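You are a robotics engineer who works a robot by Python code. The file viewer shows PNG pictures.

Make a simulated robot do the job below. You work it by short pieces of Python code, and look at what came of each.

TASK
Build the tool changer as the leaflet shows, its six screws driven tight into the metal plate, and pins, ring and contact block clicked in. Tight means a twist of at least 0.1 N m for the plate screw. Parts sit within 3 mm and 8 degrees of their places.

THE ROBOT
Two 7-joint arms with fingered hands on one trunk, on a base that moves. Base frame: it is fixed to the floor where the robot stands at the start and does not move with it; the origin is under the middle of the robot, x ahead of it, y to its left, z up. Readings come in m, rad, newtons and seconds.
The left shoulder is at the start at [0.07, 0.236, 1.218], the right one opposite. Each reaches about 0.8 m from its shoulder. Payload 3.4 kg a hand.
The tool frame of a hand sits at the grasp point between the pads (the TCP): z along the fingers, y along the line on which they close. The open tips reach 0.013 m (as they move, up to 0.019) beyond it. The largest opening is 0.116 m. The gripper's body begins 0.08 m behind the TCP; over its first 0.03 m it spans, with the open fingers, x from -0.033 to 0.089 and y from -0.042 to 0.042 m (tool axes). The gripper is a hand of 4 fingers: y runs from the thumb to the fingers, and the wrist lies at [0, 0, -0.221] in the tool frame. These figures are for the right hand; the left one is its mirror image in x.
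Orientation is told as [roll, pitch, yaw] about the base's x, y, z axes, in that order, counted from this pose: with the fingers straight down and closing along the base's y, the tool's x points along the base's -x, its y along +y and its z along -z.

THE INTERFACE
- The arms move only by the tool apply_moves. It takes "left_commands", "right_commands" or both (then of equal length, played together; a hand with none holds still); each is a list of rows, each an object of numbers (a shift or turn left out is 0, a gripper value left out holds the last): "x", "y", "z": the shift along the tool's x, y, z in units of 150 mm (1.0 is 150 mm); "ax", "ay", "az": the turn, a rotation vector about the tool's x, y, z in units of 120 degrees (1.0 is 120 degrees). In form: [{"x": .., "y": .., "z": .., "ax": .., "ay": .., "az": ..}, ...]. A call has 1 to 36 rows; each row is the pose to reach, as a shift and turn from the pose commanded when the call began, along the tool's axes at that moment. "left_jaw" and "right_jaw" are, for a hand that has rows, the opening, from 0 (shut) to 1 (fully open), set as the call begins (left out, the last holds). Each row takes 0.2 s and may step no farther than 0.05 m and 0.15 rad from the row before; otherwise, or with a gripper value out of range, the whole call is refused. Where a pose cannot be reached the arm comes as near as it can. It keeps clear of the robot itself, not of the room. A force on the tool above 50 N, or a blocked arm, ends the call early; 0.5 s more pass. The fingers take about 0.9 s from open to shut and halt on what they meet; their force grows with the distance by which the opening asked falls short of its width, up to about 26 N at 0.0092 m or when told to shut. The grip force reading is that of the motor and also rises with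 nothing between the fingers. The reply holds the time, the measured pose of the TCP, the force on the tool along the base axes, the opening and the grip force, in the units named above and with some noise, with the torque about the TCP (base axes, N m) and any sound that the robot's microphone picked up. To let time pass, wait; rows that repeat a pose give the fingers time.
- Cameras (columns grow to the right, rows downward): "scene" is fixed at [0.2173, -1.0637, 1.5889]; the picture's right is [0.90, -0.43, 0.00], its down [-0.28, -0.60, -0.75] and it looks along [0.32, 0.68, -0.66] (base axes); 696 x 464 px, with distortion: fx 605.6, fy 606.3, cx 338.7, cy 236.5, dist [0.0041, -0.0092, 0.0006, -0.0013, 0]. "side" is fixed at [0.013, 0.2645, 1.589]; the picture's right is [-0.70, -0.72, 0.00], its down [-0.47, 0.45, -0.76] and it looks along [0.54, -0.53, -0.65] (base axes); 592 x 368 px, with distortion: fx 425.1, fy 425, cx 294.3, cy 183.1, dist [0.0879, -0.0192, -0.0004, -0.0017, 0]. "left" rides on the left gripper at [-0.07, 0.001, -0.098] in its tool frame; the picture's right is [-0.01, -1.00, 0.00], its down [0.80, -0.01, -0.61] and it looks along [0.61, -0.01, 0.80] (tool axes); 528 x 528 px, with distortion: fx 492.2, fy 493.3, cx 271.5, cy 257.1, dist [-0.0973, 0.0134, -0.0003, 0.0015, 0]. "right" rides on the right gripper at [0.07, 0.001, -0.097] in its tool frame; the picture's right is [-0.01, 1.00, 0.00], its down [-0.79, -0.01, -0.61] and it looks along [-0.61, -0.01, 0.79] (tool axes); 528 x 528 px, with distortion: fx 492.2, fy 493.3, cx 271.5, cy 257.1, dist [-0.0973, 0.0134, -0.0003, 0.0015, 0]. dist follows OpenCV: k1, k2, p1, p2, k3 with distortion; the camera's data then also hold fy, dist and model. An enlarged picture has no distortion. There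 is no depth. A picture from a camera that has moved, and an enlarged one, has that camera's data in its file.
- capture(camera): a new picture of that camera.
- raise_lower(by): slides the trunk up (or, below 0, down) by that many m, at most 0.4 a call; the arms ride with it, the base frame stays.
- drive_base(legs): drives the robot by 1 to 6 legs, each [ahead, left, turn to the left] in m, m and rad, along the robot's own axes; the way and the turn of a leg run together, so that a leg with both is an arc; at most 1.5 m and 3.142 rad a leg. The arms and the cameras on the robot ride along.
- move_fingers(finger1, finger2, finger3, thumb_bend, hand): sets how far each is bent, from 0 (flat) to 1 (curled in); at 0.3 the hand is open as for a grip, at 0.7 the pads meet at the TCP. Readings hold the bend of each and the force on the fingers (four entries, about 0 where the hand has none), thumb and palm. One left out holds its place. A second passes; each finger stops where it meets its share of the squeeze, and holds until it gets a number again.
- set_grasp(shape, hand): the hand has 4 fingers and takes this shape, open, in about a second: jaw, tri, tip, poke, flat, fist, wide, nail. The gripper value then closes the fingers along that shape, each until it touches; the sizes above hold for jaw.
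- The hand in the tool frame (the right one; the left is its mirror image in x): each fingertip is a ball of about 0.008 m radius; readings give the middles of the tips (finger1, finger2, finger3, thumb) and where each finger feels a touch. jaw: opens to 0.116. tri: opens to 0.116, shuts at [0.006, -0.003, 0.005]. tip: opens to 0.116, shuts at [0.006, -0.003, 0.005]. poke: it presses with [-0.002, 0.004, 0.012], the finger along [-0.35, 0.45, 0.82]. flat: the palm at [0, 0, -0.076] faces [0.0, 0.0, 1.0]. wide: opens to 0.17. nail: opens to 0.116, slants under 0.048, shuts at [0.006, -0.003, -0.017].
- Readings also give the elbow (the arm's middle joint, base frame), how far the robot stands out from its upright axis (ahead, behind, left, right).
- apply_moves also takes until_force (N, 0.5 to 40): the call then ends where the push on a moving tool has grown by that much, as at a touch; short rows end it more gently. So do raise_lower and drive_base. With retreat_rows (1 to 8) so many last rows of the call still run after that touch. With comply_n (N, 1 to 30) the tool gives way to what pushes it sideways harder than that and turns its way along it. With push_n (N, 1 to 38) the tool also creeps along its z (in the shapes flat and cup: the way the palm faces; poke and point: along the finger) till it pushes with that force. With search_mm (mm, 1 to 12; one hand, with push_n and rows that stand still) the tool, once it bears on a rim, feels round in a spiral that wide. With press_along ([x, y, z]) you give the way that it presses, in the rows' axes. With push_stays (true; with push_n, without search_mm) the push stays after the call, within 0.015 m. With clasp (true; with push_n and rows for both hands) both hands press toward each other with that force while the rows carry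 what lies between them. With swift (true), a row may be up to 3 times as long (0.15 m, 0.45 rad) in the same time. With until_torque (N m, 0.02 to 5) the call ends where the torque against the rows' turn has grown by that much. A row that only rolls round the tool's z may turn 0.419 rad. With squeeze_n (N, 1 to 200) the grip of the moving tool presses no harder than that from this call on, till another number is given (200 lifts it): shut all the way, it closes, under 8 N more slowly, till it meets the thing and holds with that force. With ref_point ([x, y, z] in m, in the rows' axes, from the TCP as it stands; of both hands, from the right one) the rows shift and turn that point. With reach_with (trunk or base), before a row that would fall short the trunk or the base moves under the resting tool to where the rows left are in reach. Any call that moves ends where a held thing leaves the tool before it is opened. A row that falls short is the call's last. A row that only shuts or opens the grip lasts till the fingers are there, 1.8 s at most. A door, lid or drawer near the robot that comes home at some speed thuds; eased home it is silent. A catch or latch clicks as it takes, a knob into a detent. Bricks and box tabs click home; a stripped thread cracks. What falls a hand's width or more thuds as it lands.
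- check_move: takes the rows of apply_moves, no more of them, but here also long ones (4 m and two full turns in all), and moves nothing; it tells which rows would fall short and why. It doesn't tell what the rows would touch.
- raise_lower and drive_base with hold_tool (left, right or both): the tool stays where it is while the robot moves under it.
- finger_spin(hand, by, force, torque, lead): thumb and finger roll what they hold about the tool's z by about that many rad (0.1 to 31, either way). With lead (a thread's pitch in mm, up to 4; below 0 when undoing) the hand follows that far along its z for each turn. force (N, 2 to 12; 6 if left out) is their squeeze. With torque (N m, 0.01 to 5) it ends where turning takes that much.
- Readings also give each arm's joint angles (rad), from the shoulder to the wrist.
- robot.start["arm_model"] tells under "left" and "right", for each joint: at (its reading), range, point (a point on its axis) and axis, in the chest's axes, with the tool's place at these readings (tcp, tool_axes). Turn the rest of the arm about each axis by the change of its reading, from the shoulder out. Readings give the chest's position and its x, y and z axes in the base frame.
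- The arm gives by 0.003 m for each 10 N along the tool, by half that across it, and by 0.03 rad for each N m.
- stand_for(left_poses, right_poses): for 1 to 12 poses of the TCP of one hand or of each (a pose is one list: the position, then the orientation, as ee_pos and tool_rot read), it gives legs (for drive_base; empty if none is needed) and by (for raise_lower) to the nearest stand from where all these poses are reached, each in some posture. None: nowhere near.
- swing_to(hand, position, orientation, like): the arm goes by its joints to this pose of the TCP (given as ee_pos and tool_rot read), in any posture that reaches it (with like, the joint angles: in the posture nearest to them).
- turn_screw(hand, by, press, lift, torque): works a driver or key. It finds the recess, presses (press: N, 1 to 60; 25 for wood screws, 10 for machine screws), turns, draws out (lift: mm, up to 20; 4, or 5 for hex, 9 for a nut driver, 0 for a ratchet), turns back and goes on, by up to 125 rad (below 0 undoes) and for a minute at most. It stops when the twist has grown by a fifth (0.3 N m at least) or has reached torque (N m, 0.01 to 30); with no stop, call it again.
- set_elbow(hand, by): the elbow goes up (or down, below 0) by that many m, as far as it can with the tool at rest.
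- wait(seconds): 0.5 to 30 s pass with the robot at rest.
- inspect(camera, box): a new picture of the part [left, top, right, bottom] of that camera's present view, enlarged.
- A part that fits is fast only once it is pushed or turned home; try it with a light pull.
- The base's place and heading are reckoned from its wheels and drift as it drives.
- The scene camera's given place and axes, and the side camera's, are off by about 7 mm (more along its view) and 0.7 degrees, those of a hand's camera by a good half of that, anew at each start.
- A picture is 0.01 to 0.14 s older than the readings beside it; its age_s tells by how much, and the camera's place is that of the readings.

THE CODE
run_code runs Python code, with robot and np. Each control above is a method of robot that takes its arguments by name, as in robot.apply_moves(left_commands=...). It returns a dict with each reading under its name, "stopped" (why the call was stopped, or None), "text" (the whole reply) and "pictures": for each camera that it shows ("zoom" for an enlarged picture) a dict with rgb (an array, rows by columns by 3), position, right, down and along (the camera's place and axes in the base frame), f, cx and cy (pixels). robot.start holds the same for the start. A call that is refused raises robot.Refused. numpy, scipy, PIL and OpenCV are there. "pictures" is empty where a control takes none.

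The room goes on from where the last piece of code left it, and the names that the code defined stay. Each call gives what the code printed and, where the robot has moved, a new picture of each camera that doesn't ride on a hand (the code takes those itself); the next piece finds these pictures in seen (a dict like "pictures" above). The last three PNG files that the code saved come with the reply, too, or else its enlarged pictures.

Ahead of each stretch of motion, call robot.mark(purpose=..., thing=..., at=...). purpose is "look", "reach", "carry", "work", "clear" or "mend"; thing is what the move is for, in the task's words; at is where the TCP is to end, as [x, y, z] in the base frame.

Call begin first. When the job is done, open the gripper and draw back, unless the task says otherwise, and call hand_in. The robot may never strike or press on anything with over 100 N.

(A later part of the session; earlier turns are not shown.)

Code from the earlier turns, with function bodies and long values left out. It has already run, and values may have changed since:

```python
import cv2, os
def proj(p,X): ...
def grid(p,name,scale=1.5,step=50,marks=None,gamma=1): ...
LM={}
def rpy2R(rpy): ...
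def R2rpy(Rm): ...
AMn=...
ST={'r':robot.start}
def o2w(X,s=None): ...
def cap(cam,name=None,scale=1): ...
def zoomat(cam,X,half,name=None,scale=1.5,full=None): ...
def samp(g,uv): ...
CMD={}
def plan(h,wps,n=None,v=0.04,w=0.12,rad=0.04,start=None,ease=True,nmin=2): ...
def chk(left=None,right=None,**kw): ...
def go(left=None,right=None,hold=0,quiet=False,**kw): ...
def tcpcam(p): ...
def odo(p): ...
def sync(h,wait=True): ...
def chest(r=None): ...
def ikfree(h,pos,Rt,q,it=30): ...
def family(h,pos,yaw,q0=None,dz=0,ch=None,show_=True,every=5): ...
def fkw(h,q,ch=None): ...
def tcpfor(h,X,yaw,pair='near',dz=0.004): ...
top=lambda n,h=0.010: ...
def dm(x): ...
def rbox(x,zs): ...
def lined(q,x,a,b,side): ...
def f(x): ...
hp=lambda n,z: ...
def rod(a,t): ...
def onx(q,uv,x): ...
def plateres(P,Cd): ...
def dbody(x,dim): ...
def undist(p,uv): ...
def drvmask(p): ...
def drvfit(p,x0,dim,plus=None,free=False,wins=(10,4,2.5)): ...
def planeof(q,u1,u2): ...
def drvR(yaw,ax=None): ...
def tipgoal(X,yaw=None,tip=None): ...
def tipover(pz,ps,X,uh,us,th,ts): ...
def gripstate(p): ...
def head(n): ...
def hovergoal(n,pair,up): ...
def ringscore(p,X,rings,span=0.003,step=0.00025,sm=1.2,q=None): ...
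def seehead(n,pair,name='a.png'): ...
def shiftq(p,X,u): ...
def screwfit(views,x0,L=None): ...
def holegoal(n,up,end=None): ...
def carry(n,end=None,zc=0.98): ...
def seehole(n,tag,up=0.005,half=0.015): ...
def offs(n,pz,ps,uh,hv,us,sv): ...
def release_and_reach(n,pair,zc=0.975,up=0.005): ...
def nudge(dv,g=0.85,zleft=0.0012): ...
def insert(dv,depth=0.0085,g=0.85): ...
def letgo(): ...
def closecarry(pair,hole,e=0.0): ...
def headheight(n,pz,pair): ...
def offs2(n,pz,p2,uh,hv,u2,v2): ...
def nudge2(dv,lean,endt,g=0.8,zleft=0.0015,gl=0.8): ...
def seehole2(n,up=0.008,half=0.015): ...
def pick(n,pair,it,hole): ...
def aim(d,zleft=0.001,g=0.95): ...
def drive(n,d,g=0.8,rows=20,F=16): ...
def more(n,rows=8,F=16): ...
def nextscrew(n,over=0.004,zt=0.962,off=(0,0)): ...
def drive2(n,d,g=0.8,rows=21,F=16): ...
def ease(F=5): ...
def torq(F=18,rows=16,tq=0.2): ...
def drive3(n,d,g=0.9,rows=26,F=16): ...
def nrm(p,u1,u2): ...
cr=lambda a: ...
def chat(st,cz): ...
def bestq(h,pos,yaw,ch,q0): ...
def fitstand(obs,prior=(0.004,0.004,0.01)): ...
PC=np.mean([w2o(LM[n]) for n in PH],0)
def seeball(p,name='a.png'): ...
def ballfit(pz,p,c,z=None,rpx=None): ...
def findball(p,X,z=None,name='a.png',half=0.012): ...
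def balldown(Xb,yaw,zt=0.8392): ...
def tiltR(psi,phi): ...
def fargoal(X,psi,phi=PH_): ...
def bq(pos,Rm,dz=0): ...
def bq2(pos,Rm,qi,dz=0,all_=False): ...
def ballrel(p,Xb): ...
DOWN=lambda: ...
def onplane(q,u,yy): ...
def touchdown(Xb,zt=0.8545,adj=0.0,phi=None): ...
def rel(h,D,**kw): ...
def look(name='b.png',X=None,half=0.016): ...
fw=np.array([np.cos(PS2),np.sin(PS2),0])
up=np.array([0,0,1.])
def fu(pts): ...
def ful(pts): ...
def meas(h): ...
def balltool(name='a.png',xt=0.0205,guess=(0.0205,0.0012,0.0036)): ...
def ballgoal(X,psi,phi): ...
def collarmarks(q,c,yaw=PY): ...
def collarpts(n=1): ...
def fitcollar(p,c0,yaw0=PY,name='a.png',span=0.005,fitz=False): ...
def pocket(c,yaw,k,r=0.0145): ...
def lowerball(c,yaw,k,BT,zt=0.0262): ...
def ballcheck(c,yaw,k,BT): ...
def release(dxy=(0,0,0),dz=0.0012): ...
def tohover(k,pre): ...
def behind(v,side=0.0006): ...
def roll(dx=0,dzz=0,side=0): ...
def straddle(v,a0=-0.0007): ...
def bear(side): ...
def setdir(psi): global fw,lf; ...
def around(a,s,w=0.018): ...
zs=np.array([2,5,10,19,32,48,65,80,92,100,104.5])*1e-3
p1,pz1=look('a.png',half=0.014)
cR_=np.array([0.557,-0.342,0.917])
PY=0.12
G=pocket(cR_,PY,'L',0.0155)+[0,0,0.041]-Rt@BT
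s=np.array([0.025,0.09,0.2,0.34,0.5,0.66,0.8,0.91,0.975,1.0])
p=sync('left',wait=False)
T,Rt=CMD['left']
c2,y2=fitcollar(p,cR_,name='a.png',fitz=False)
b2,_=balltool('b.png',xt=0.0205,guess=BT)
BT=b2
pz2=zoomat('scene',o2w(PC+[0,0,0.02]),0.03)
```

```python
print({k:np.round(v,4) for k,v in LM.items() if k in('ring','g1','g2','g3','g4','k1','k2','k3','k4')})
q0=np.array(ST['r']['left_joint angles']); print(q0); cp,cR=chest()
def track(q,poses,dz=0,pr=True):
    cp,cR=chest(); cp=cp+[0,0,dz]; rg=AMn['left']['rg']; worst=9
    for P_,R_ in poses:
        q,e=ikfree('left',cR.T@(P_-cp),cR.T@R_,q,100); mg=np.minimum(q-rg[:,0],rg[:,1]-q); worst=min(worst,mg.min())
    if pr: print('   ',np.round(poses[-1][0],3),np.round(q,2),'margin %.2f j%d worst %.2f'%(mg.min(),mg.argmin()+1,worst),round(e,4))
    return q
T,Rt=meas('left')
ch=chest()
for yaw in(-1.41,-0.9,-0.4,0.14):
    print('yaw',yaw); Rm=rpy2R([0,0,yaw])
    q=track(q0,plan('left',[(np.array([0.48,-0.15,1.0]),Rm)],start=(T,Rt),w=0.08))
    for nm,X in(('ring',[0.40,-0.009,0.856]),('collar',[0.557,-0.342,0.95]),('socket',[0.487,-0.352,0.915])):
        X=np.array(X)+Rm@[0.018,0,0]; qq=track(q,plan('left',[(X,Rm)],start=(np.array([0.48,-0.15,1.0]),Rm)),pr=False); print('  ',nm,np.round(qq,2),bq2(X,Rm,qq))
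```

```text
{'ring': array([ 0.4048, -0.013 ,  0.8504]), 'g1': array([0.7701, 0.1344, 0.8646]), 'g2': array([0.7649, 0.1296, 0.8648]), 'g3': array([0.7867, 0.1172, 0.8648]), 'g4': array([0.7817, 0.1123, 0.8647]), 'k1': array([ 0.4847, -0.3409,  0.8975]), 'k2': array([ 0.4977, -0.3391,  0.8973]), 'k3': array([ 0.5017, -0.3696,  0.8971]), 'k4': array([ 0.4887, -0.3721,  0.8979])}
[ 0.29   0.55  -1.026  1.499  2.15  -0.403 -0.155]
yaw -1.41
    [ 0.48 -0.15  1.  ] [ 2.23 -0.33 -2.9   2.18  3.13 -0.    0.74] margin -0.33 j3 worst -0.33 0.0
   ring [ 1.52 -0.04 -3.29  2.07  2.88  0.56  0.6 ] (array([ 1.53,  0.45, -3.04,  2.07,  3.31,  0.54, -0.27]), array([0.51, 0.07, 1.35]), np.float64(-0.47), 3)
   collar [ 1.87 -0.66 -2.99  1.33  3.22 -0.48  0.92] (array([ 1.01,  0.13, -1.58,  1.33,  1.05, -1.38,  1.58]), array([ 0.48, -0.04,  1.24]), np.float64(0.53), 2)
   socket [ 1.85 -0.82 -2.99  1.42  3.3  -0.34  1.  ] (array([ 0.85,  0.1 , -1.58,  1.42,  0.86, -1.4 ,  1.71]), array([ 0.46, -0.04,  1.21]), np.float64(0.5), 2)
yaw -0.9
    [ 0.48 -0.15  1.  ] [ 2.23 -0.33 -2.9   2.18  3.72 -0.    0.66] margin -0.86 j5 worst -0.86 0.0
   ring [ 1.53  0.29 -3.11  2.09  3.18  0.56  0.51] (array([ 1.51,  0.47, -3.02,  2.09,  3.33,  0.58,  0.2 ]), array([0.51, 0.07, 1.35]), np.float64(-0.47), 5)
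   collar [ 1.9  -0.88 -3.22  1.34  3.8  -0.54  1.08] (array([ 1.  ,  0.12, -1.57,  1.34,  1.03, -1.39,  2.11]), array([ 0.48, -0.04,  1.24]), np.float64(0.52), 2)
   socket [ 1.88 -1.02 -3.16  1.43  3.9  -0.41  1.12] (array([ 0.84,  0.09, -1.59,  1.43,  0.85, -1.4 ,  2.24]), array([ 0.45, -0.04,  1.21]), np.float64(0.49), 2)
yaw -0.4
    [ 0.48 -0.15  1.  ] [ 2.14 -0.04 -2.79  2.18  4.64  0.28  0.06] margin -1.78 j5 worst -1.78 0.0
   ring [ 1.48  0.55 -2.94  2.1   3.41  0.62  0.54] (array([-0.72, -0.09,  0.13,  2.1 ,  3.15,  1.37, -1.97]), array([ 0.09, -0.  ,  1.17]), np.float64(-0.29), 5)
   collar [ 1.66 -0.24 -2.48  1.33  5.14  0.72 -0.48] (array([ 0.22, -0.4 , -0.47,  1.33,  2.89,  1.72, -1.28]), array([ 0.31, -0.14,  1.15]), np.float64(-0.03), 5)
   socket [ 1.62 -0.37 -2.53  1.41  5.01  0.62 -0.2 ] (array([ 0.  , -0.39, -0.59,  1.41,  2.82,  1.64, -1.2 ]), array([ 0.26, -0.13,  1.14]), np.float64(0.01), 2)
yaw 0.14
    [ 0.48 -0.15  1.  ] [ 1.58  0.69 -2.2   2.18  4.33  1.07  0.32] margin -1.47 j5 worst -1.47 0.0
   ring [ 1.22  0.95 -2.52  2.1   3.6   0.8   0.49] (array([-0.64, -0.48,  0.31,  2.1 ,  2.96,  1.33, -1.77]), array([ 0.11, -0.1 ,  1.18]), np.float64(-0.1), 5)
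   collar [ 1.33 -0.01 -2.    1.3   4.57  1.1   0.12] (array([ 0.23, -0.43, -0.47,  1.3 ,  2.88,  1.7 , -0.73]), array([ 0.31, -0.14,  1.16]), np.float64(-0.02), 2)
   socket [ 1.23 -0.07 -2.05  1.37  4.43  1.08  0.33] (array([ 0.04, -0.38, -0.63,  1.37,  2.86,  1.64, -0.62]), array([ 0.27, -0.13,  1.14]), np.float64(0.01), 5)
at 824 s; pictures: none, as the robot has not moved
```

```python
def best(X,Rm,seed,dz=0,show_=False):
    out=family('left',X,Rm,q0=np.array(seed),ch=ch,dz=dz,show_=False)
    out=[o for o in out if o[0][5]*seed[5]>0]
    if not out: return None
    if show_:
        for o in out[::6]:
            if o[2]>0.15: print('        ',np.round(o[0],2),np.round(o[1],2),round(o[2],2),o[3])
    o=max(out,key=lambda o:min(o[2],abs(o[0][5]),0.6)-0.02*np.abs(o[0]-np.array(seed)).sum()); return np.round(o[0],2),np.round(o[1],2),round(float(o[2]),2),o[3]
seed=[1.0,0.4,-1.6,1.6,1.05,-1.3,1.4]
for dz in(0,-0.1):
  for yaw in(-2.9,-2.3,-1.45,-0.8):
    Rm=rpy2R([0,0,yaw]); print('dz',dz,'yaw',yaw)
    for nm,X in(('ring',[0.40,-0.009,0.856]),('ring up',[0.44,-0.1,0.97]),('collar',[0.557,-0.342,0.95]),('socket',[0.487,-0.352,0.915]),('block',[0.772,0.126,0.865])):
        s=list(seed); s[6]=1.58+(yaw+1.41); print('    ',nm,best(np.array(X)+Rm@[0.018,0,0],Rm,s,dz))
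```

```text
dz 0 yaw -2.9
     ring (array([ 0.64,  1.16, -1.75,  2.03,  0.61, -0.93,  0.09]), array([0.37, 0.22, 1.28]), 0.48, 4)
     ring up (array([ 0.96,  1.03, -1.71,  2.26,  0.88, -1.3 ,  0.19]), array([0.42, 0.19, 1.29]), 0.25, 4)
     collar (array([ 1.05,  0.05, -1.58,  1.18,  1.09, -1.35,  0.02]), array([ 0.48, -0.06,  1.25]), 0.45, 2)
     socket (array([ 0.91,  0.04, -1.61,  1.3 ,  0.94, -1.35,  0.18]), array([ 0.46, -0.06,  1.22]), 0.44, 2)
no ik 0.04584086614613007
     block None
dz 0 yaw -2.3
     ring (array([ 0.63,  1.19, -1.75,  2.04,  0.59, -0.91,  0.69]), array([0.36, 0.22, 1.28]), 0.47, 4)
     ring up (array([ 0.9 ,  1.07, -1.66,  2.29,  0.86, -1.3 ,  0.76]), array([0.41, 0.2 , 1.29]), 0.23, 4)
     collar (array([ 1.04,  0.1 , -1.59,  1.25,  1.08, -1.35,  0.64]), array([ 0.49, -0.05,  1.25]), 0.5, 2)
     socket (array([ 0.9 ,  0.08, -1.62,  1.36,  0.93, -1.35,  0.8 ]), array([ 0.46, -0.05,  1.22]), 0.48, 2)
no ik 0.05968746775346685
     block None
dz 0 yaw -1.45
     ring (array([ 0.5 ,  1.22, -1.66,  2.07,  0.54, -0.91,  1.53]), array([0.35, 0.23, 1.28]), 0.44, 4)
     ring up (array([ 0.88,  1.1 , -1.68,  2.33,  0.82, -1.3 ,  1.64]), array([0.4 , 0.2 , 1.29]), 0.18, 4)
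     collar (array([ 1.03,  0.13, -1.6 ,  1.32,  1.06, -1.36,  1.54]), array([ 0.49, -0.04,  1.25]), 0.53, 2)
     socket (array([ 0.85,  0.1 , -1.59,  1.42,  0.87, -1.39,  1.67]), array([ 0.46, -0.04,  1.21]), 0.5, 2)
no ik 0.048938373734450334
     block None
dz 0 yaw -0.8
     ring (array([ 0.44,  1.21, -1.62,  2.09,  0.5 , -0.93,  2.21]), array([0.34, 0.23, 1.28]), 0.42, 4)
     ring up (array([ 0.93,  1.08, -1.75,  2.35,  0.8 , -1.3 ,  2.35]), array([0.41, 0.2 , 1.29]), 0.16, 4)
     collar (array([ 1.02,  0.12, -1.6 ,  1.34,  1.05, -1.37,  2.22]), array([ 0.48, -0.04,  1.25]), 0.52, 2)
     socket (array([ 0.84,  0.09, -1.59,  1.43,  0.86, -1.4 ,  2.35]), array([ 0.45, -0.04,  1.21]), 0.49, 2)
no ik 0.03709604185072097
     block None
dz -0.1 yaw -2.9
     ring (array([ 0.98,  1.39, -1.91,  2.38,  0.75, -1.08,  0.07]), array([0.35, 0.25, 1.24]), 0.13, 4)
     ring up (array([ 1.01,  1.12, -1.43,  2.48,  1.13, -1.53,  0.18]), array([0.41, 0.21, 1.22]), 0.04, 4)
     collar (array([ 1.3 ,  0.13, -1.62,  1.41,  1.32, -1.45,  0.13]), array([ 0.51, -0.04,  1.22]), 0.53, 2)
     socket (array([ 1.13,  0.11, -1.6 ,  1.56,  1.13, -1.5 ,  0.3 ]), array([ 0.5 , -0.04,  1.17]), 0.51, 2)
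no ik 0.01316473652364963
     block None
dz -0.1 yaw -2.3
     ring (array([ 0.97,  1.43, -1.92,  2.39,  0.74, -1.06,  0.65]), array([0.34, 0.25, 1.24]), 0.12, 4)
     ring up (array([ 1.  ,  1.17, -1.44,  2.51,  1.12, -1.52,  0.77]), array([0.4 , 0.21, 1.22]), 0.01, 4)
     collar (array([ 1.34,  0.16, -1.67,  1.47,  1.35, -1.42,  0.77]), array([ 0.52, -0.03,  1.22]), 0.56, 2)
     socket (array([ 1.17,  0.14, -1.64,  1.61,  1.16, -1.46,  0.94]), array([ 0.5 , -0.04,  1.18]), 0.54, 2)
no ik 0.008880807803609392
     block None
dz -0.1 yaw -1.45
     ring (array([ 0.96,  1.46, -1.95,  2.42,  0.68, -1.05,  1.51]), array([0.34, 0.25, 1.25]), 0.09, 4)
     ring up (array([ 1.04,  1.2 , -1.51,  2.56,  1.1 , -1.49,  1.65]), array([0.4 , 0.22, 1.23]), -0.04, 4)
     collar (array([ 1.33,  0.19, -1.67,  1.54,  1.34, -1.42,  1.66]), array([ 0.52, -0.03,  1.22]), 0.58, 6)
     socket (array([ 1.2 ,  0.15, -1.69,  1.67,  1.18, -1.44,  1.85]), array([ 0.51, -0.03,  1.19]), 0.55, 2)
     block (array([ 1.02,  0.6 , -0.9 ,  0.44,  1.08, -1.3 ,  0.04]), array([0.48, 0.09, 1.18]), 0.41, 4)
dz -0.1 yaw -0.8
     ring (array([ 0.77,  1.46, -1.8 ,  2.45,  0.64, -1.07,  2.19]), array([0.33, 0.25, 1.24]), 0.07, 4)
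     ring up (array([ 1.03,  1.18, -1.52,  2.58,  1.08, -1.51,  2.35]), array([0.4 , 0.22, 1.22]), -0.07, 4)
     collar (array([ 1.33,  0.17, -1.67,  1.56,  1.33, -1.43,  2.35]), array([ 0.52, -0.03,  1.22]), 0.57, 2)
     socket (array([ 1.11,  0.14, -1.62,  1.68,  1.1 , -1.52,  2.5 ]), array([ 0.5 , -0.04,  1.17]), 0.49, 6)
     block (array([ 1.  ,  0.72, -1.09,  0.65,  1.24, -1.29,  0.81]), array([0.47, 0.12, 1.18]), 0.62, 4)
at 824 s; pictures: none, as the robot has not moved
```

```python
YR=-2.2; RR=rpy2R([0,0,YR]); XR=np.array([0.400,-0.009,0.8505])
GH=tcpfor('left',XR+[0,0,0.075],YR); b=best(GH,RR,[0.6,1.2,-1.7,2.1,0.6,-0.95,0.8]); print(GH,b); qb=b[0]
T,Rt=meas('left'); qa=track(q0,plan('left',[(T+[0,0.01,0.045],Rt)],start=(T,Rt)))
for s in np.linspace(0,1,11):
    q=qa+(qb-qa)*s; P_,R_,J=fkw('left',q); low=min((P_+R_@np.array([x,y,0.014]))[2] for x in(-0.027,0.027) for y in(-0.045,0.045))
    print(round(s,1),np.round(P_,3),np.round(R2rpy(R_),2),'low %.3f'%low,'wrist',np.round(J[5],2),'elbow',np.round(J[3],2),'cam',np.round(P_+R_@[-0.09,0,-0.1],2))
pz=zoomat('scene',o2w(XR),0.03); grid(pz,'a.png',gamma=0.8)
pz=zoomat('side',o2w(XR),0.03); grid(pz,'b.png',gamma=0.7)
```

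```text
[0.4112 0.0064 0.9295] (array([ 0.67,  1.38, -1.67,  2.31,  0.68, -1.03,  0.73]), array([0.34, 0.25, 1.33]), 0.2, 4)
    [ 0.557 -0.321  1.01 ] [ 0.39  0.69 -1.12  1.69  2.1  -0.32  0.05] margin 0.76 j5 worst 0.74 0.0
0.0 [ 0.557 -0.321  1.01 ] [-0.   -1.26 -1.41] low 0.980 wrist [ 0.52 -0.11  1.08] elbow [0.37 0.13 1.18] cam [ 0.55 -0.25  1.13]
0.1 [ 0.526 -0.306  0.999] [ 0.14 -1.17 -1.68] low 0.966 wrist [ 0.52 -0.1   1.08] elbow [0.38 0.15 1.2 ] cam [ 0.52 -0.25  1.12]
0.2 [ 0.497 -0.284  0.984] [ 0.19 -1.06 -1.84] low 0.950 wrist [ 0.51 -0.09  1.09] elbow [0.38 0.16 1.21] cam [ 0.49 -0.24  1.11]
0.3 [ 0.471 -0.256  0.968] [ 0.19 -0.94 -1.95] low 0.933 wrist [ 0.5  -0.08  1.1 ] elbow [0.38 0.17 1.22] cam [ 0.46 -0.22  1.1 ]
0.4 [ 0.45  -0.223  0.953] [ 0.16 -0.81 -2.02] low 0.919 wrist [ 0.49 -0.07  1.1 ] elbow [0.38 0.19 1.24] cam [ 0.44 -0.21  1.09]
0.5 [ 0.433 -0.186  0.939] [ 0.12 -0.68 -2.08] low 0.907 wrist [ 0.48 -0.05  1.11] elbow [0.37 0.2  1.25] cam [ 0.42 -0.19  1.07]
0.6 [ 0.421 -0.147  0.928] [ 0.09 -0.54 -2.12] low 0.899 wrist [ 0.46 -0.04  1.12] elbow [0.37 0.21 1.27] cam [ 0.4  -0.16  1.06]
0.7 [ 0.413 -0.107  0.922] [ 0.05 -0.41 -2.15] low 0.896 wrist [ 0.45 -0.03  1.12] elbow [0.37 0.22 1.28] cam [ 0.39 -0.14  1.05]
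0.8 [ 0.41  -0.068  0.92 ] [ 0.03 -0.27 -2.18] low 0.898 wrist [ 0.44 -0.02  1.13] elbow [0.36 0.23 1.3 ] cam [ 0.37 -0.12  1.04]
0.9 [ 0.409 -0.03   0.922] [ 0.01 -0.14 -2.2 ] low 0.904 wrist [ 0.43 -0.    1.14] elbow [0.35 0.24 1.31] cam [ 0.36 -0.09  1.03]
1.0 [0.412 0.005 0.93 ] [ 0.  -0.  -2.2] low 0.915 wrist [0.41 0.01 1.15] elbow [0.34 0.25 1.33] cam [ 0.36 -0.07  1.03]
at 824 s; pictures: a.png, b.png
```

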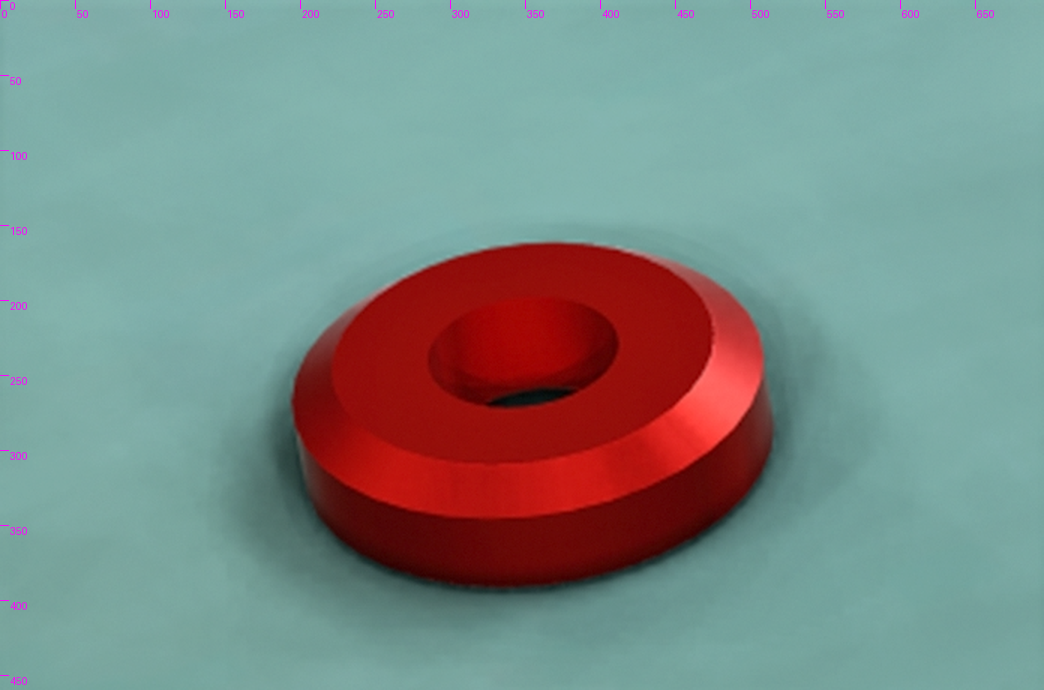

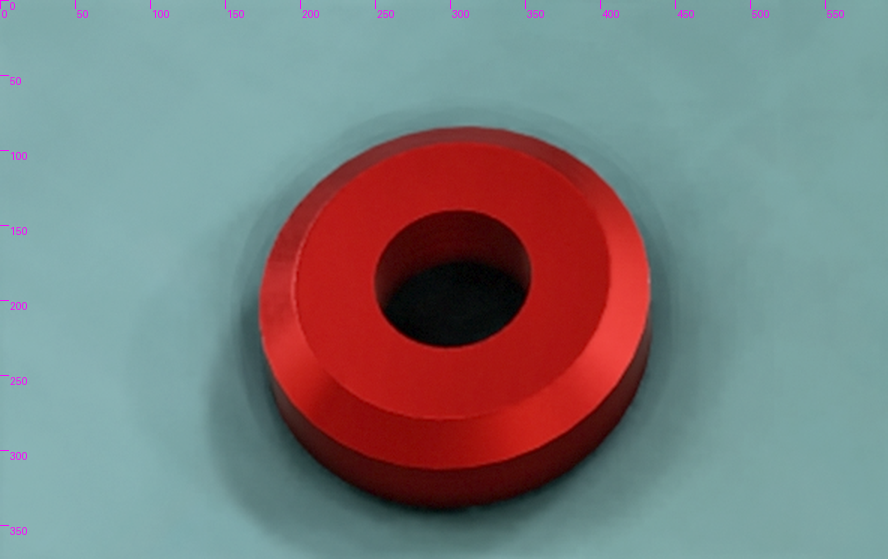

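```python
T,Rt=meas('left')
for psi in(-1.0,-1.41,-1.7):
    for ph in(55,65,72):
        G,Rm=fargoal(XR+[0,0,-0.003],psi,np.radians(ph))
        W=[(T+[0,0.01,0.035],Rt),(G+[0.01,-0.02,0.07],Rm),(G,Rm)]
        print(psi,ph,end=' '); q=track(q0,plan('left',W,start=(T,Rt))); J=fkw('left',q)[2]; print('          wrist',np.round(J[5],3),'elbow',np.round(J[3],2))
```

```text
-1.0 55     [ 0.403 -0.014  0.866] [-0.91  0.72 -0.1   1.7   2.41 -0.5  -0.72] margin 0.24 j1 worst 0.08 0.0
          wrist [0.305 0.138 0.993] elbow [0.14 0.19 1.24]
-1.0 65     [ 0.402 -0.012  0.867] [-0.84  0.64 -0.09  1.5   2.57 -0.77 -0.93] margin 0.29 j5 worst 0.13 0.0
          wrist [0.293 0.157 0.96 ] elbow [0.13 0.18 1.22]
-1.0 72     [ 0.4   -0.01   0.867] [-0.76  0.59 -0.11  1.35  2.64 -0.96 -1.03] margin 0.23 j5 worst 0.19 0.0
          wrist [0.287 0.168 0.935] elbow [0.14 0.16 1.2 ]
-1.41 55     [ 0.401 -0.015  0.866] [-0.56  1.08 -0.53  1.58  2.59 -0.65 -0.86] margin 0.27 j5 worst 0.17 0.0
          wrist [0.372 0.164 0.993] elbow [0.24 0.24 1.26]
-1.41 65     [ 0.4   -0.012  0.867] [-0.52  0.93 -0.46  1.37  2.6  -0.94 -0.95] margin 0.26 j5 worst 0.17 0.0
          wrist [0.368 0.186 0.96 ] elbow [0.22 0.21 1.23]
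-1.41 72     [ 0.4   -0.01   0.867] [-0.45  0.84 -0.45  1.19  2.61 -1.14 -1.01] margin 0.25 j5 worst 0.17 0.0
          wrist [0.366 0.198 0.935] elbow [0.22 0.2  1.21]
-1.7 55     [ 0.399 -0.015  0.866] [-0.22  1.14 -0.82  1.49  2.46 -0.82 -0.82] margin 0.41 j5 worst 0.37 0.0
          wrist [0.423 0.165 0.993] elbow [0.28 0.23 1.25]
-1.7 65     [ 0.4   -0.012  0.867] [-0.23  0.99 -0.72  1.25  2.48 -1.11 -0.92] margin 0.38 j5 worst 0.32 0.0
          wrist [0.425 0.187 0.96 ] elbow [0.27 0.21 1.22]
-1.7 72     [ 0.4   -0.01   0.867] [-0.17  0.87 -0.69  1.05  2.48 -1.31 -0.99] margin 0.38 j5 worst 0.30 0.0
          wrist [0.427 0.199 0.935] elbow [0.27 0.19 1.2 ]
at 824 s; pictures: none, as the robot has not moved
```

```python
PS2=-1.6; setdir(PS2); PHR=np.radians(68)
p=cap('left'); CMD['left']=tcpcam(p); T,Rt=CMD['left']
G,Rm=fargoal(XR+[0,0,0.035]-0.008*fw,PS2,PHR)
W=[(T+[0,0.012,0.035],Rt),(G+[0.03,-0.06,0.055],Rm),(G,Rm)]
chk(left=W,v=0.045,rad=0.04)
robot.mark(purpose='reach',thing='ring',at=[float(v) for v in G])
r=go(left=W,v=0.045,rad=0.04,left_jaw=0.054/0.116)
p=sync('left',wait=False)
def fitring(p,X,name='a.png',half=0.035,span=0.008):
    pz=zoomat(p['cam'],o2w(X),half,full=p); q=odo(pz); im=pz['rgb'].astype(np.float32)
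    g=cv2.GaussianBlur(im[...,0],(0,0),1.2); gx=cv2.Sobel(g,cv2.CV_32F,1,0); gy=cv2.Sobel(g,cv2.CV_32F,0,1)
    a=np.arange(0,2*np.pi,np.pi/30); D=np.c_[np.cos(a),np.sin(a),0*a]; M=np.r_[D*0.0081,D*0.016]; N=np.r_[D,D]
    def sc(x):
        Y=X+x+M; A=proj(q,Y); E=proj(q,Y+N*3e-4)-A; E/=np.linalg.norm(E,axis=1)[:,None]; return np.sqrt(np.abs(samp(gx,A)*E[:,0]+samp(gy,A)*E[:,1])).mean()
    b=np.zeros(3)
    for sp,st in((span,0.0004),(0.0004,0.0001)):
        b=np.array(max((sc(b+[i,j,0]),tuple(b+[i,j,0])) for i in np.arange(-sp,sp+1e-9,st) for j in np.arange(-sp,sp+1e-9,st))[1])
    grid(pz,name,gamma=0.8,marks=proj(q,np.r_[X+b+M[::4],X+b+D[::3]*0.02-[0,0,0.0035]])); print('ring',np.round(X+b,4),round(sc(b),2)); return X+b
XR2=fitring(p,XR); v,_,_=ballrel(p,XR2)
pz2=zoomat('scene',o2w(PC+[0,0,0.015]),0.03); grid(pz2,'b.png',gamma=0.9)
pz2=zoomat('right',o2w(PC+[0,0,0.015]),0.035); grid(pz2,'c.png',gamma=0.8)
```

```text
11 rows: every row is in reach
left fingertips at the last pose, as now bent (base frame): [[0.405, -0.014, 0.923], [0.408, 0.0, 0.887], [0.394, 0.001, 0.887], [0.393, -0.013, 0.923]]
left t 826.9 stop None pos [ 0.4005 -0.0007  0.9066] rot [ 0.016 -1.19  -1.612] F [0.2, 0.9, 0.5] T [0.01, 0.01, -0.01] w 0.0539 gf 0.1 ff [0.0, 0.0, 0.0, 0.1, 0.0, 0.0]
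    left joints allow a turn about the tool's z of: [2.269, -4.014] | stops so far: 1, the hardest at 64 N
    err mm [0.3 2.4 1.8] mrad [-3.4 -5.9  2.8] q [-0.51, 1.021, -0.41, 1.405, 2.515, -1.121, -0.894] elb [0.2369, 0.225, 1.2434] chest z 1.3912
left TCPcam [ 0.3995 -0.0008  0.9059] [ 0.0114 -1.1888 -1.6067] reading [ 0.4005 -0.0007  0.9066] F [0.2, 0.9, 0.5]
ring [ 0.4    -0.0097  0.8505] 6.61
ball from the pair: ahead 10.93 left 0.63 up -36.08
at 827 s; pictures: scene, side, a.png, b.png, c.png
```

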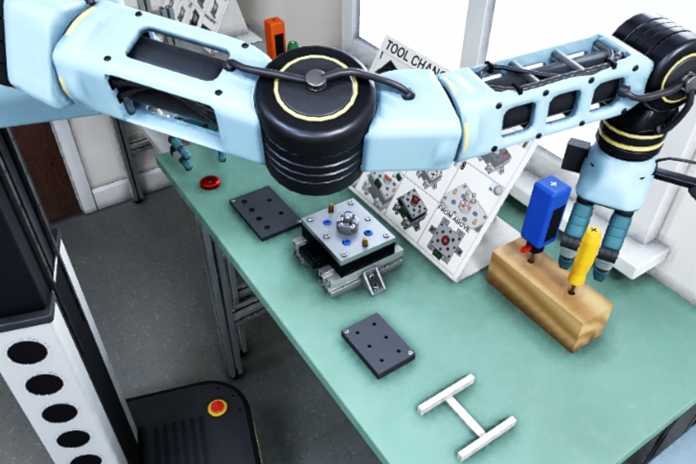

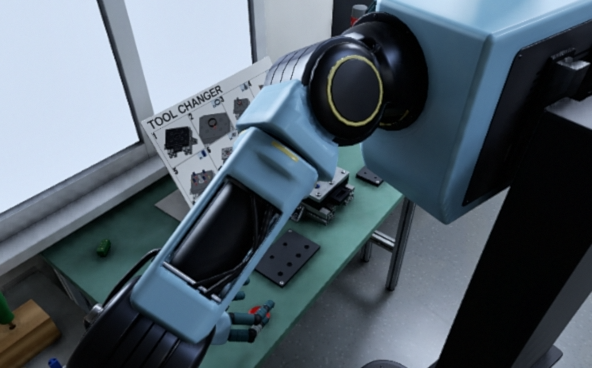

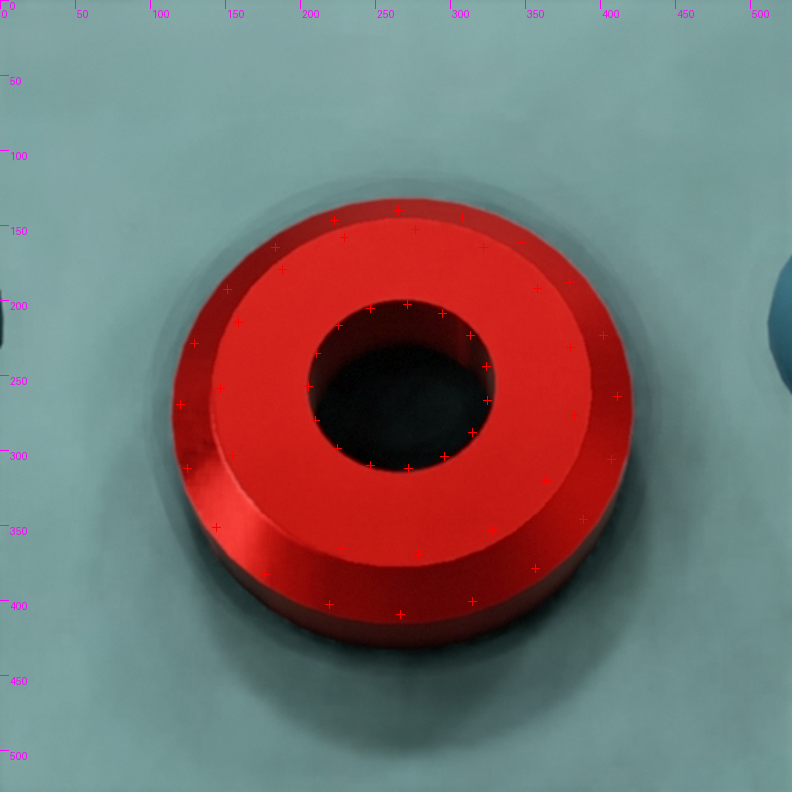

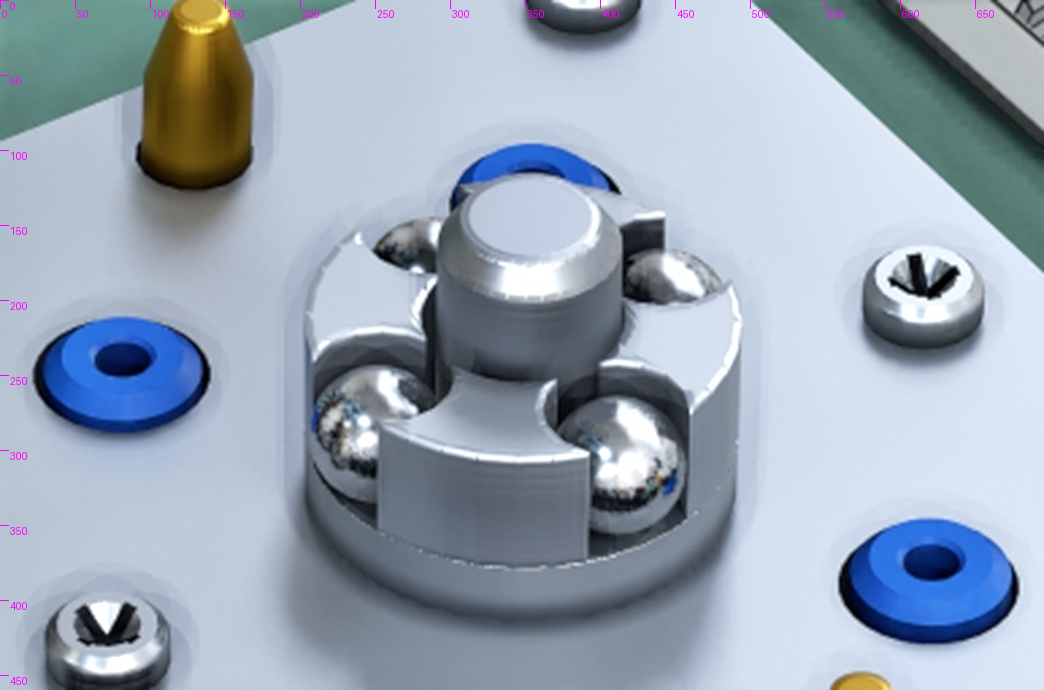

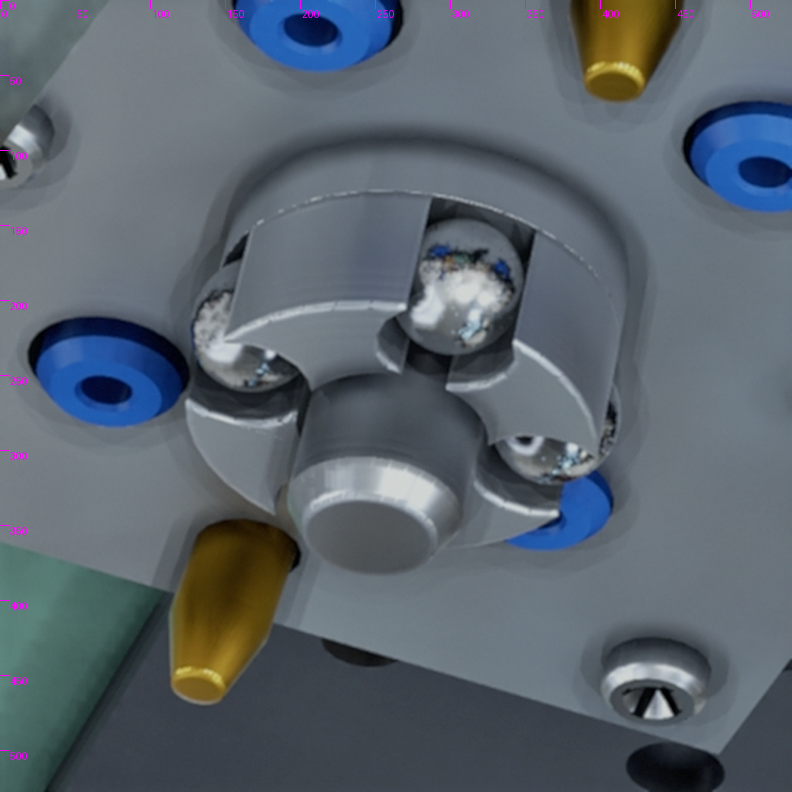

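```python
T,Rt=CMD['left']; d=v+0.0005*fw; dz=-(v[2]-0.0035); d[2]=0
robot.mark(purpose='reach',thing='ring',at=[float(a) for a in T+d-[0,0,dz]])
r=rel('left',[d*0.4-up*dz*0.2,d*0.85-up*dz*0.5,d-up*(dz-0.008),d-up*(dz-0.004)])
r=rel('left',[-up*0.002,-up*0.004,-up*0.006,-up*0.008],until_force=2)
p=cap('left'); XR3=fitring(p,XR2,half=0.04,span=0.004); v,_,_=ballrel(p,XR3)
pz=zoomat('scene',o2w(XR),0.04); grid(pz,'b.png',gamma=0.8)
```

```text
left t 828.6 stop None pos [ 0.3992 -0.0115  0.8707] rot [ 0.014 -1.188 -1.609] F [0.3, 0.2, 0.4] T [0.02, 0.0, 0.02] w 0.0539 gf 0.0 ff [0.0, 0.1, 0.0, 0.0, 0.1, 0.0]
    left joints allow a turn about the tool's z of: [2.269, -4.014] | stops so far: 1, the hardest at 64 N
   tips [[0.0189, 0.0346, 0.0044], [0.0189, -0.0349, 0.0048]] touch None
left t 830.0 stop stopped in row 4 (left hand): the force on the tool changed by as much as was asked; the commanded pose now lies on the row's line, as far along as the tool got pos [ 0.3995 -0.0159  0.8678] rot [ 0.009 -1.191 -1.605] F [0.1, -0.7, 1.9] T [-0.05, 0.08, -0.02] w 0.0541 gf 0.1 ff [0.0, 0.2, 2.0, 0.1, 0.1, 0.0]
    left joints allow a turn about the tool's z of: [2.269, -4.014] | stops so far: 1, the hardest at 64 N | stopped in row 4 (left hand): the force on the tool changed by as much as was asked; the commanded pose now lies on the row's line, as far along as the tool got
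   tips [[0.0189, 0.0346, 0.0044], [0.0189, -0.0349, 0.0048]] touch [None, None, [0.0236, -0.0379, 0.0136], None]
ring [ 0.3995 -0.0101  0.8505] 7.3
ball from the pair: ahead -2.04 left 0.38 up 3.63
at 830 s; pictures: scene, side, a.png, b.png
```

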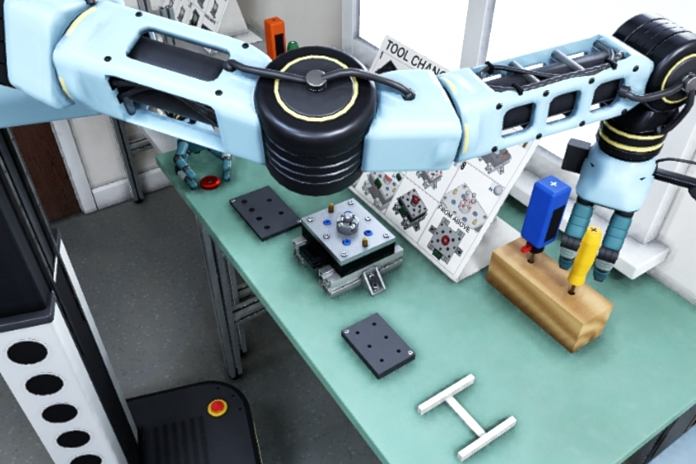

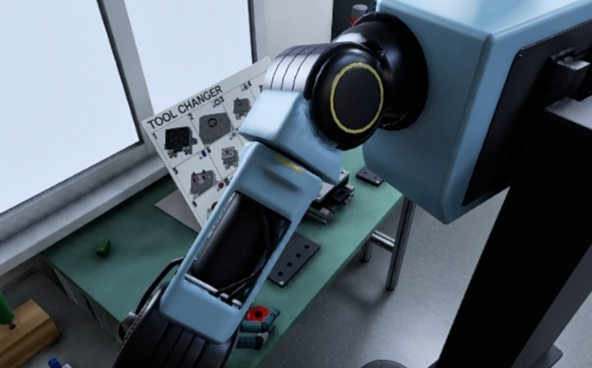

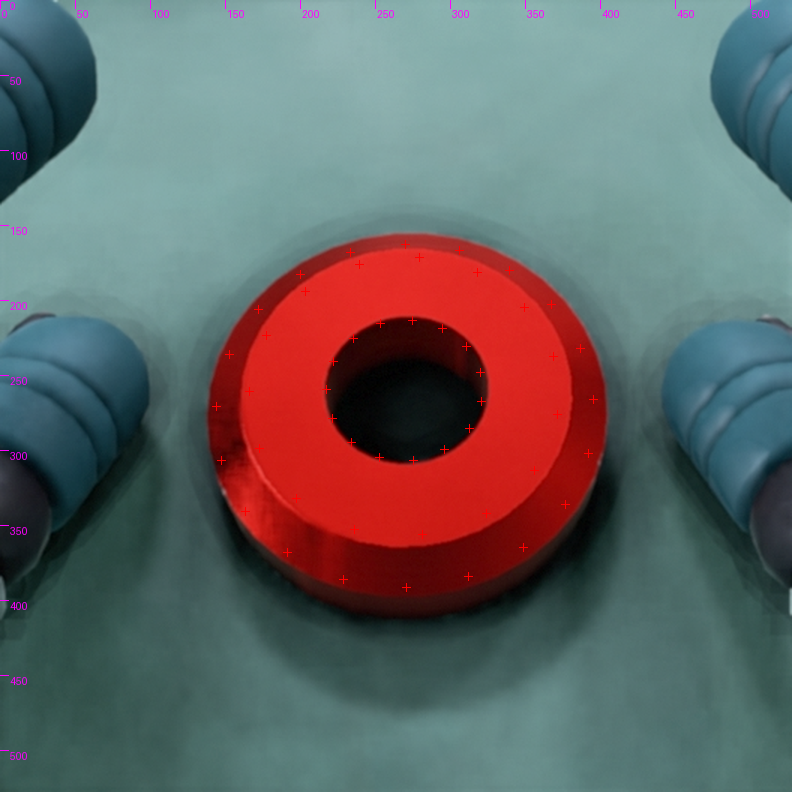

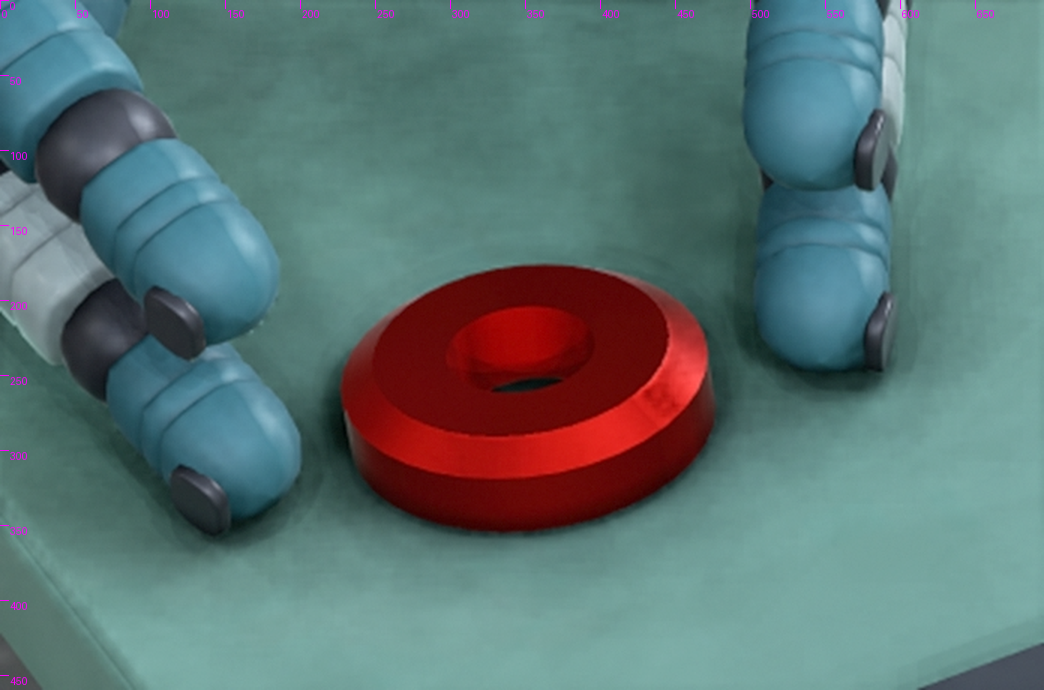

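```python
r=rel('left',ful([(-1.3,0.2,0.3),(-1.5,0.2,0.3),(-1.5,0.2,0.3),(-1.5,0.2,0.3)]),left_jaw=0,squeeze_n=12)
p=cap('left'); XR3=fitring(p,XR3,half=0.04,span=0.004); v,_,_=ballrel(p,XR3)
pz=zoomat('scene',o2w(XR),0.04); grid(pz,'b.png',gamma=0.8)
```

```text
left t 831.5 stop None pos [ 0.3995 -0.0124  0.8684] rot [ 0.006 -1.189 -1.6  ] F [-0.6, -0.2, -0.2] T [0.02, 0.0, 0.01] w 0.02 gf 0.0 ff [0.0, 0.4, 0.4, 0.0, 0.0, 0.0]
    left joints allow a turn about the tool's z of: [2.269, -4.014] | stops so far: 1, the hardest at 64 N
   tips [[0.0192, 0.027, 0.005], [0.019, -0.0279, 0.0054]] touch [None, [0.0192, 0.0204, 0.0039], [0.0179, -0.02, 0.0061], None]
ring [ 0.3994 -0.0085  0.8505] 8.3
ball from the pair: ahead -1.11 left 0.33 up 3.64
at 835 s; pictures: scene, side, a.png, b.png
```

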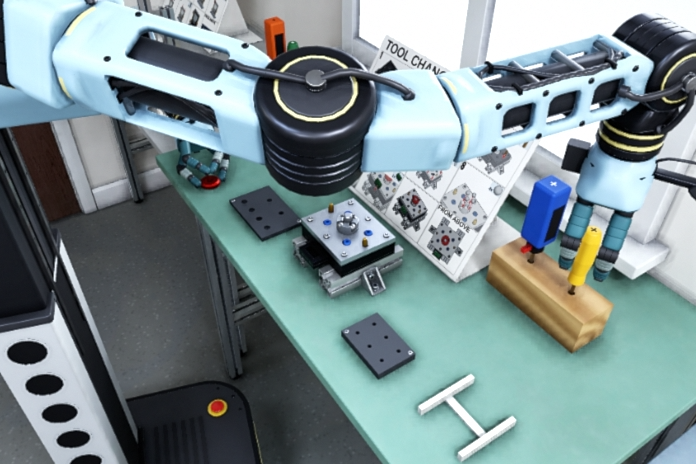

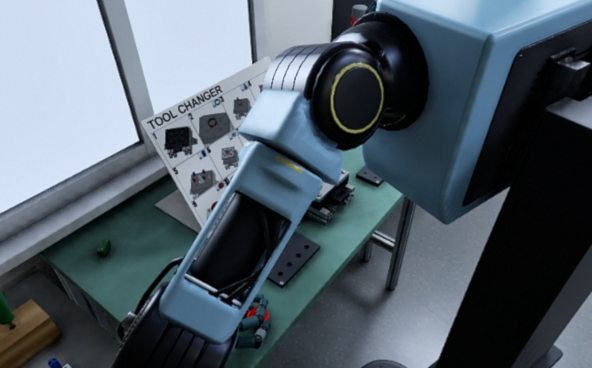

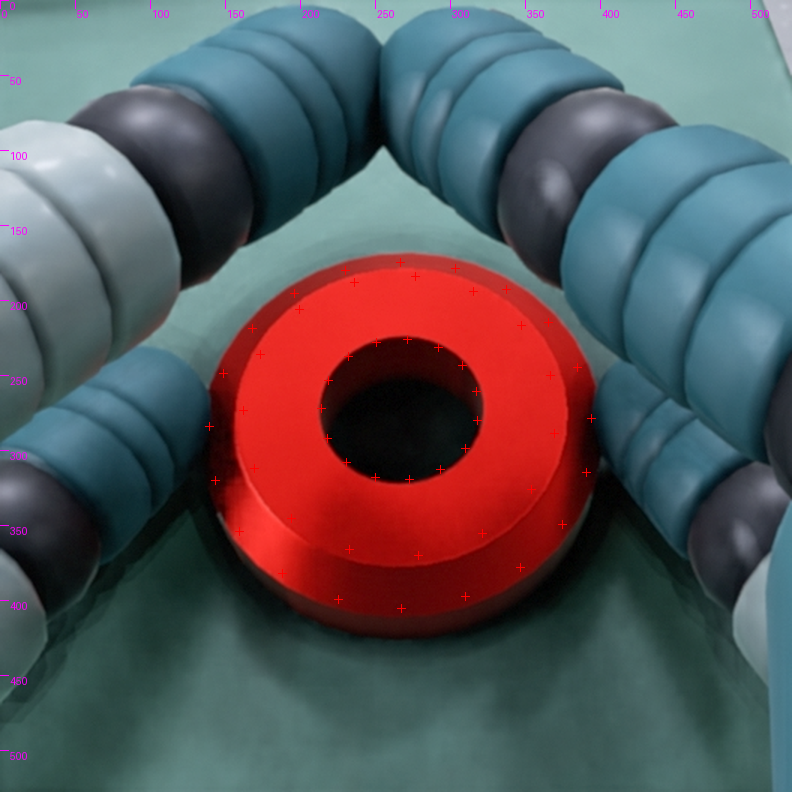

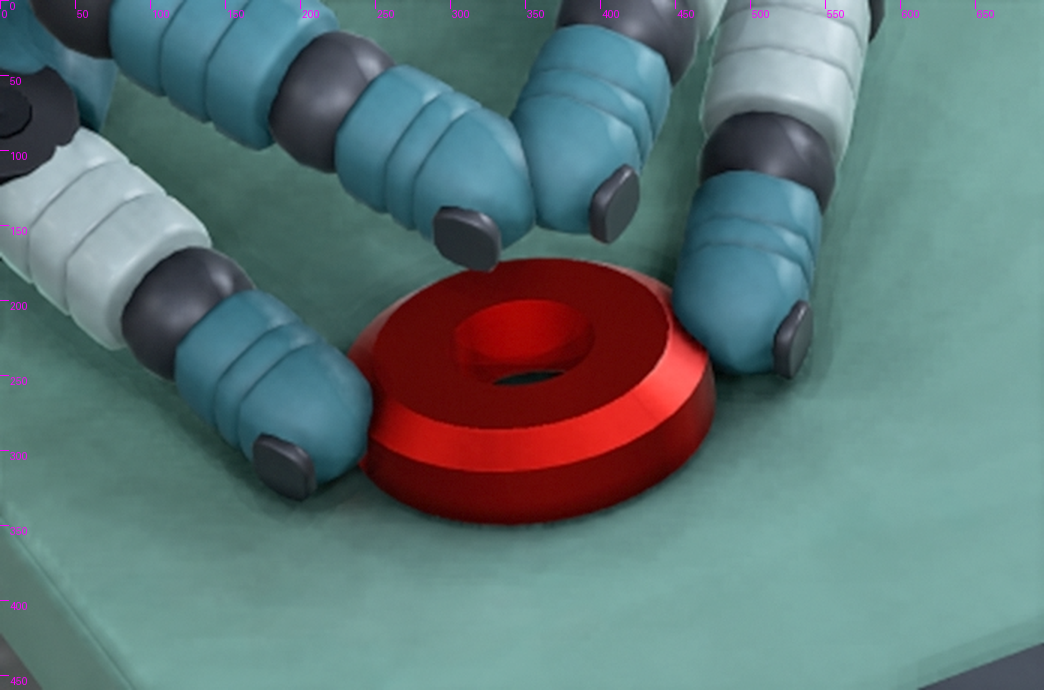

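```python
robot.mark(purpose='carry',thing='ring',at=[0.3995,-0.0124,0.875])
r=rel('left',[up*0.002,up*0.006])
p=cap('left'); XR4=fitring(p,XR3+[0,0,0.0055],half=0.04,span=0.004); v,_,_=ballrel(p,XR4)
pz=zoomat('scene',o2w(XR),0.04); grid(pz,'b.png',gamma=0.8)
```

```text
left t 836.3 stop None pos [ 0.3998 -0.0125  0.8712] rot [ 0.006 -1.189 -1.6  ] F [0.2, -0.4, 0.0] T [0.01, 0.02, 0.02] w 0.0099 gf 12.4 ff [0.0, 9.8, 10.0, 0.1, 0.0, 0.0]
    left joints allow a turn about the tool's z of: [2.269, -4.014] | stops so far: 1, the hardest at 64 N
   tips [[0.0192, 0.0259, 0.0035], [0.0187, -0.0249, 0.0049]] touch [None, [0.0201, 0.0213, 0.0043], [0.0194, -0.0197, 0.0052], None]
ring [ 0.4001 -0.0096  0.856 ] 7.13
ball from the pair: ahead -1.31 left 1.11 up 2.60
at 840 s; pictures: scene, side, a.png, b.png
```

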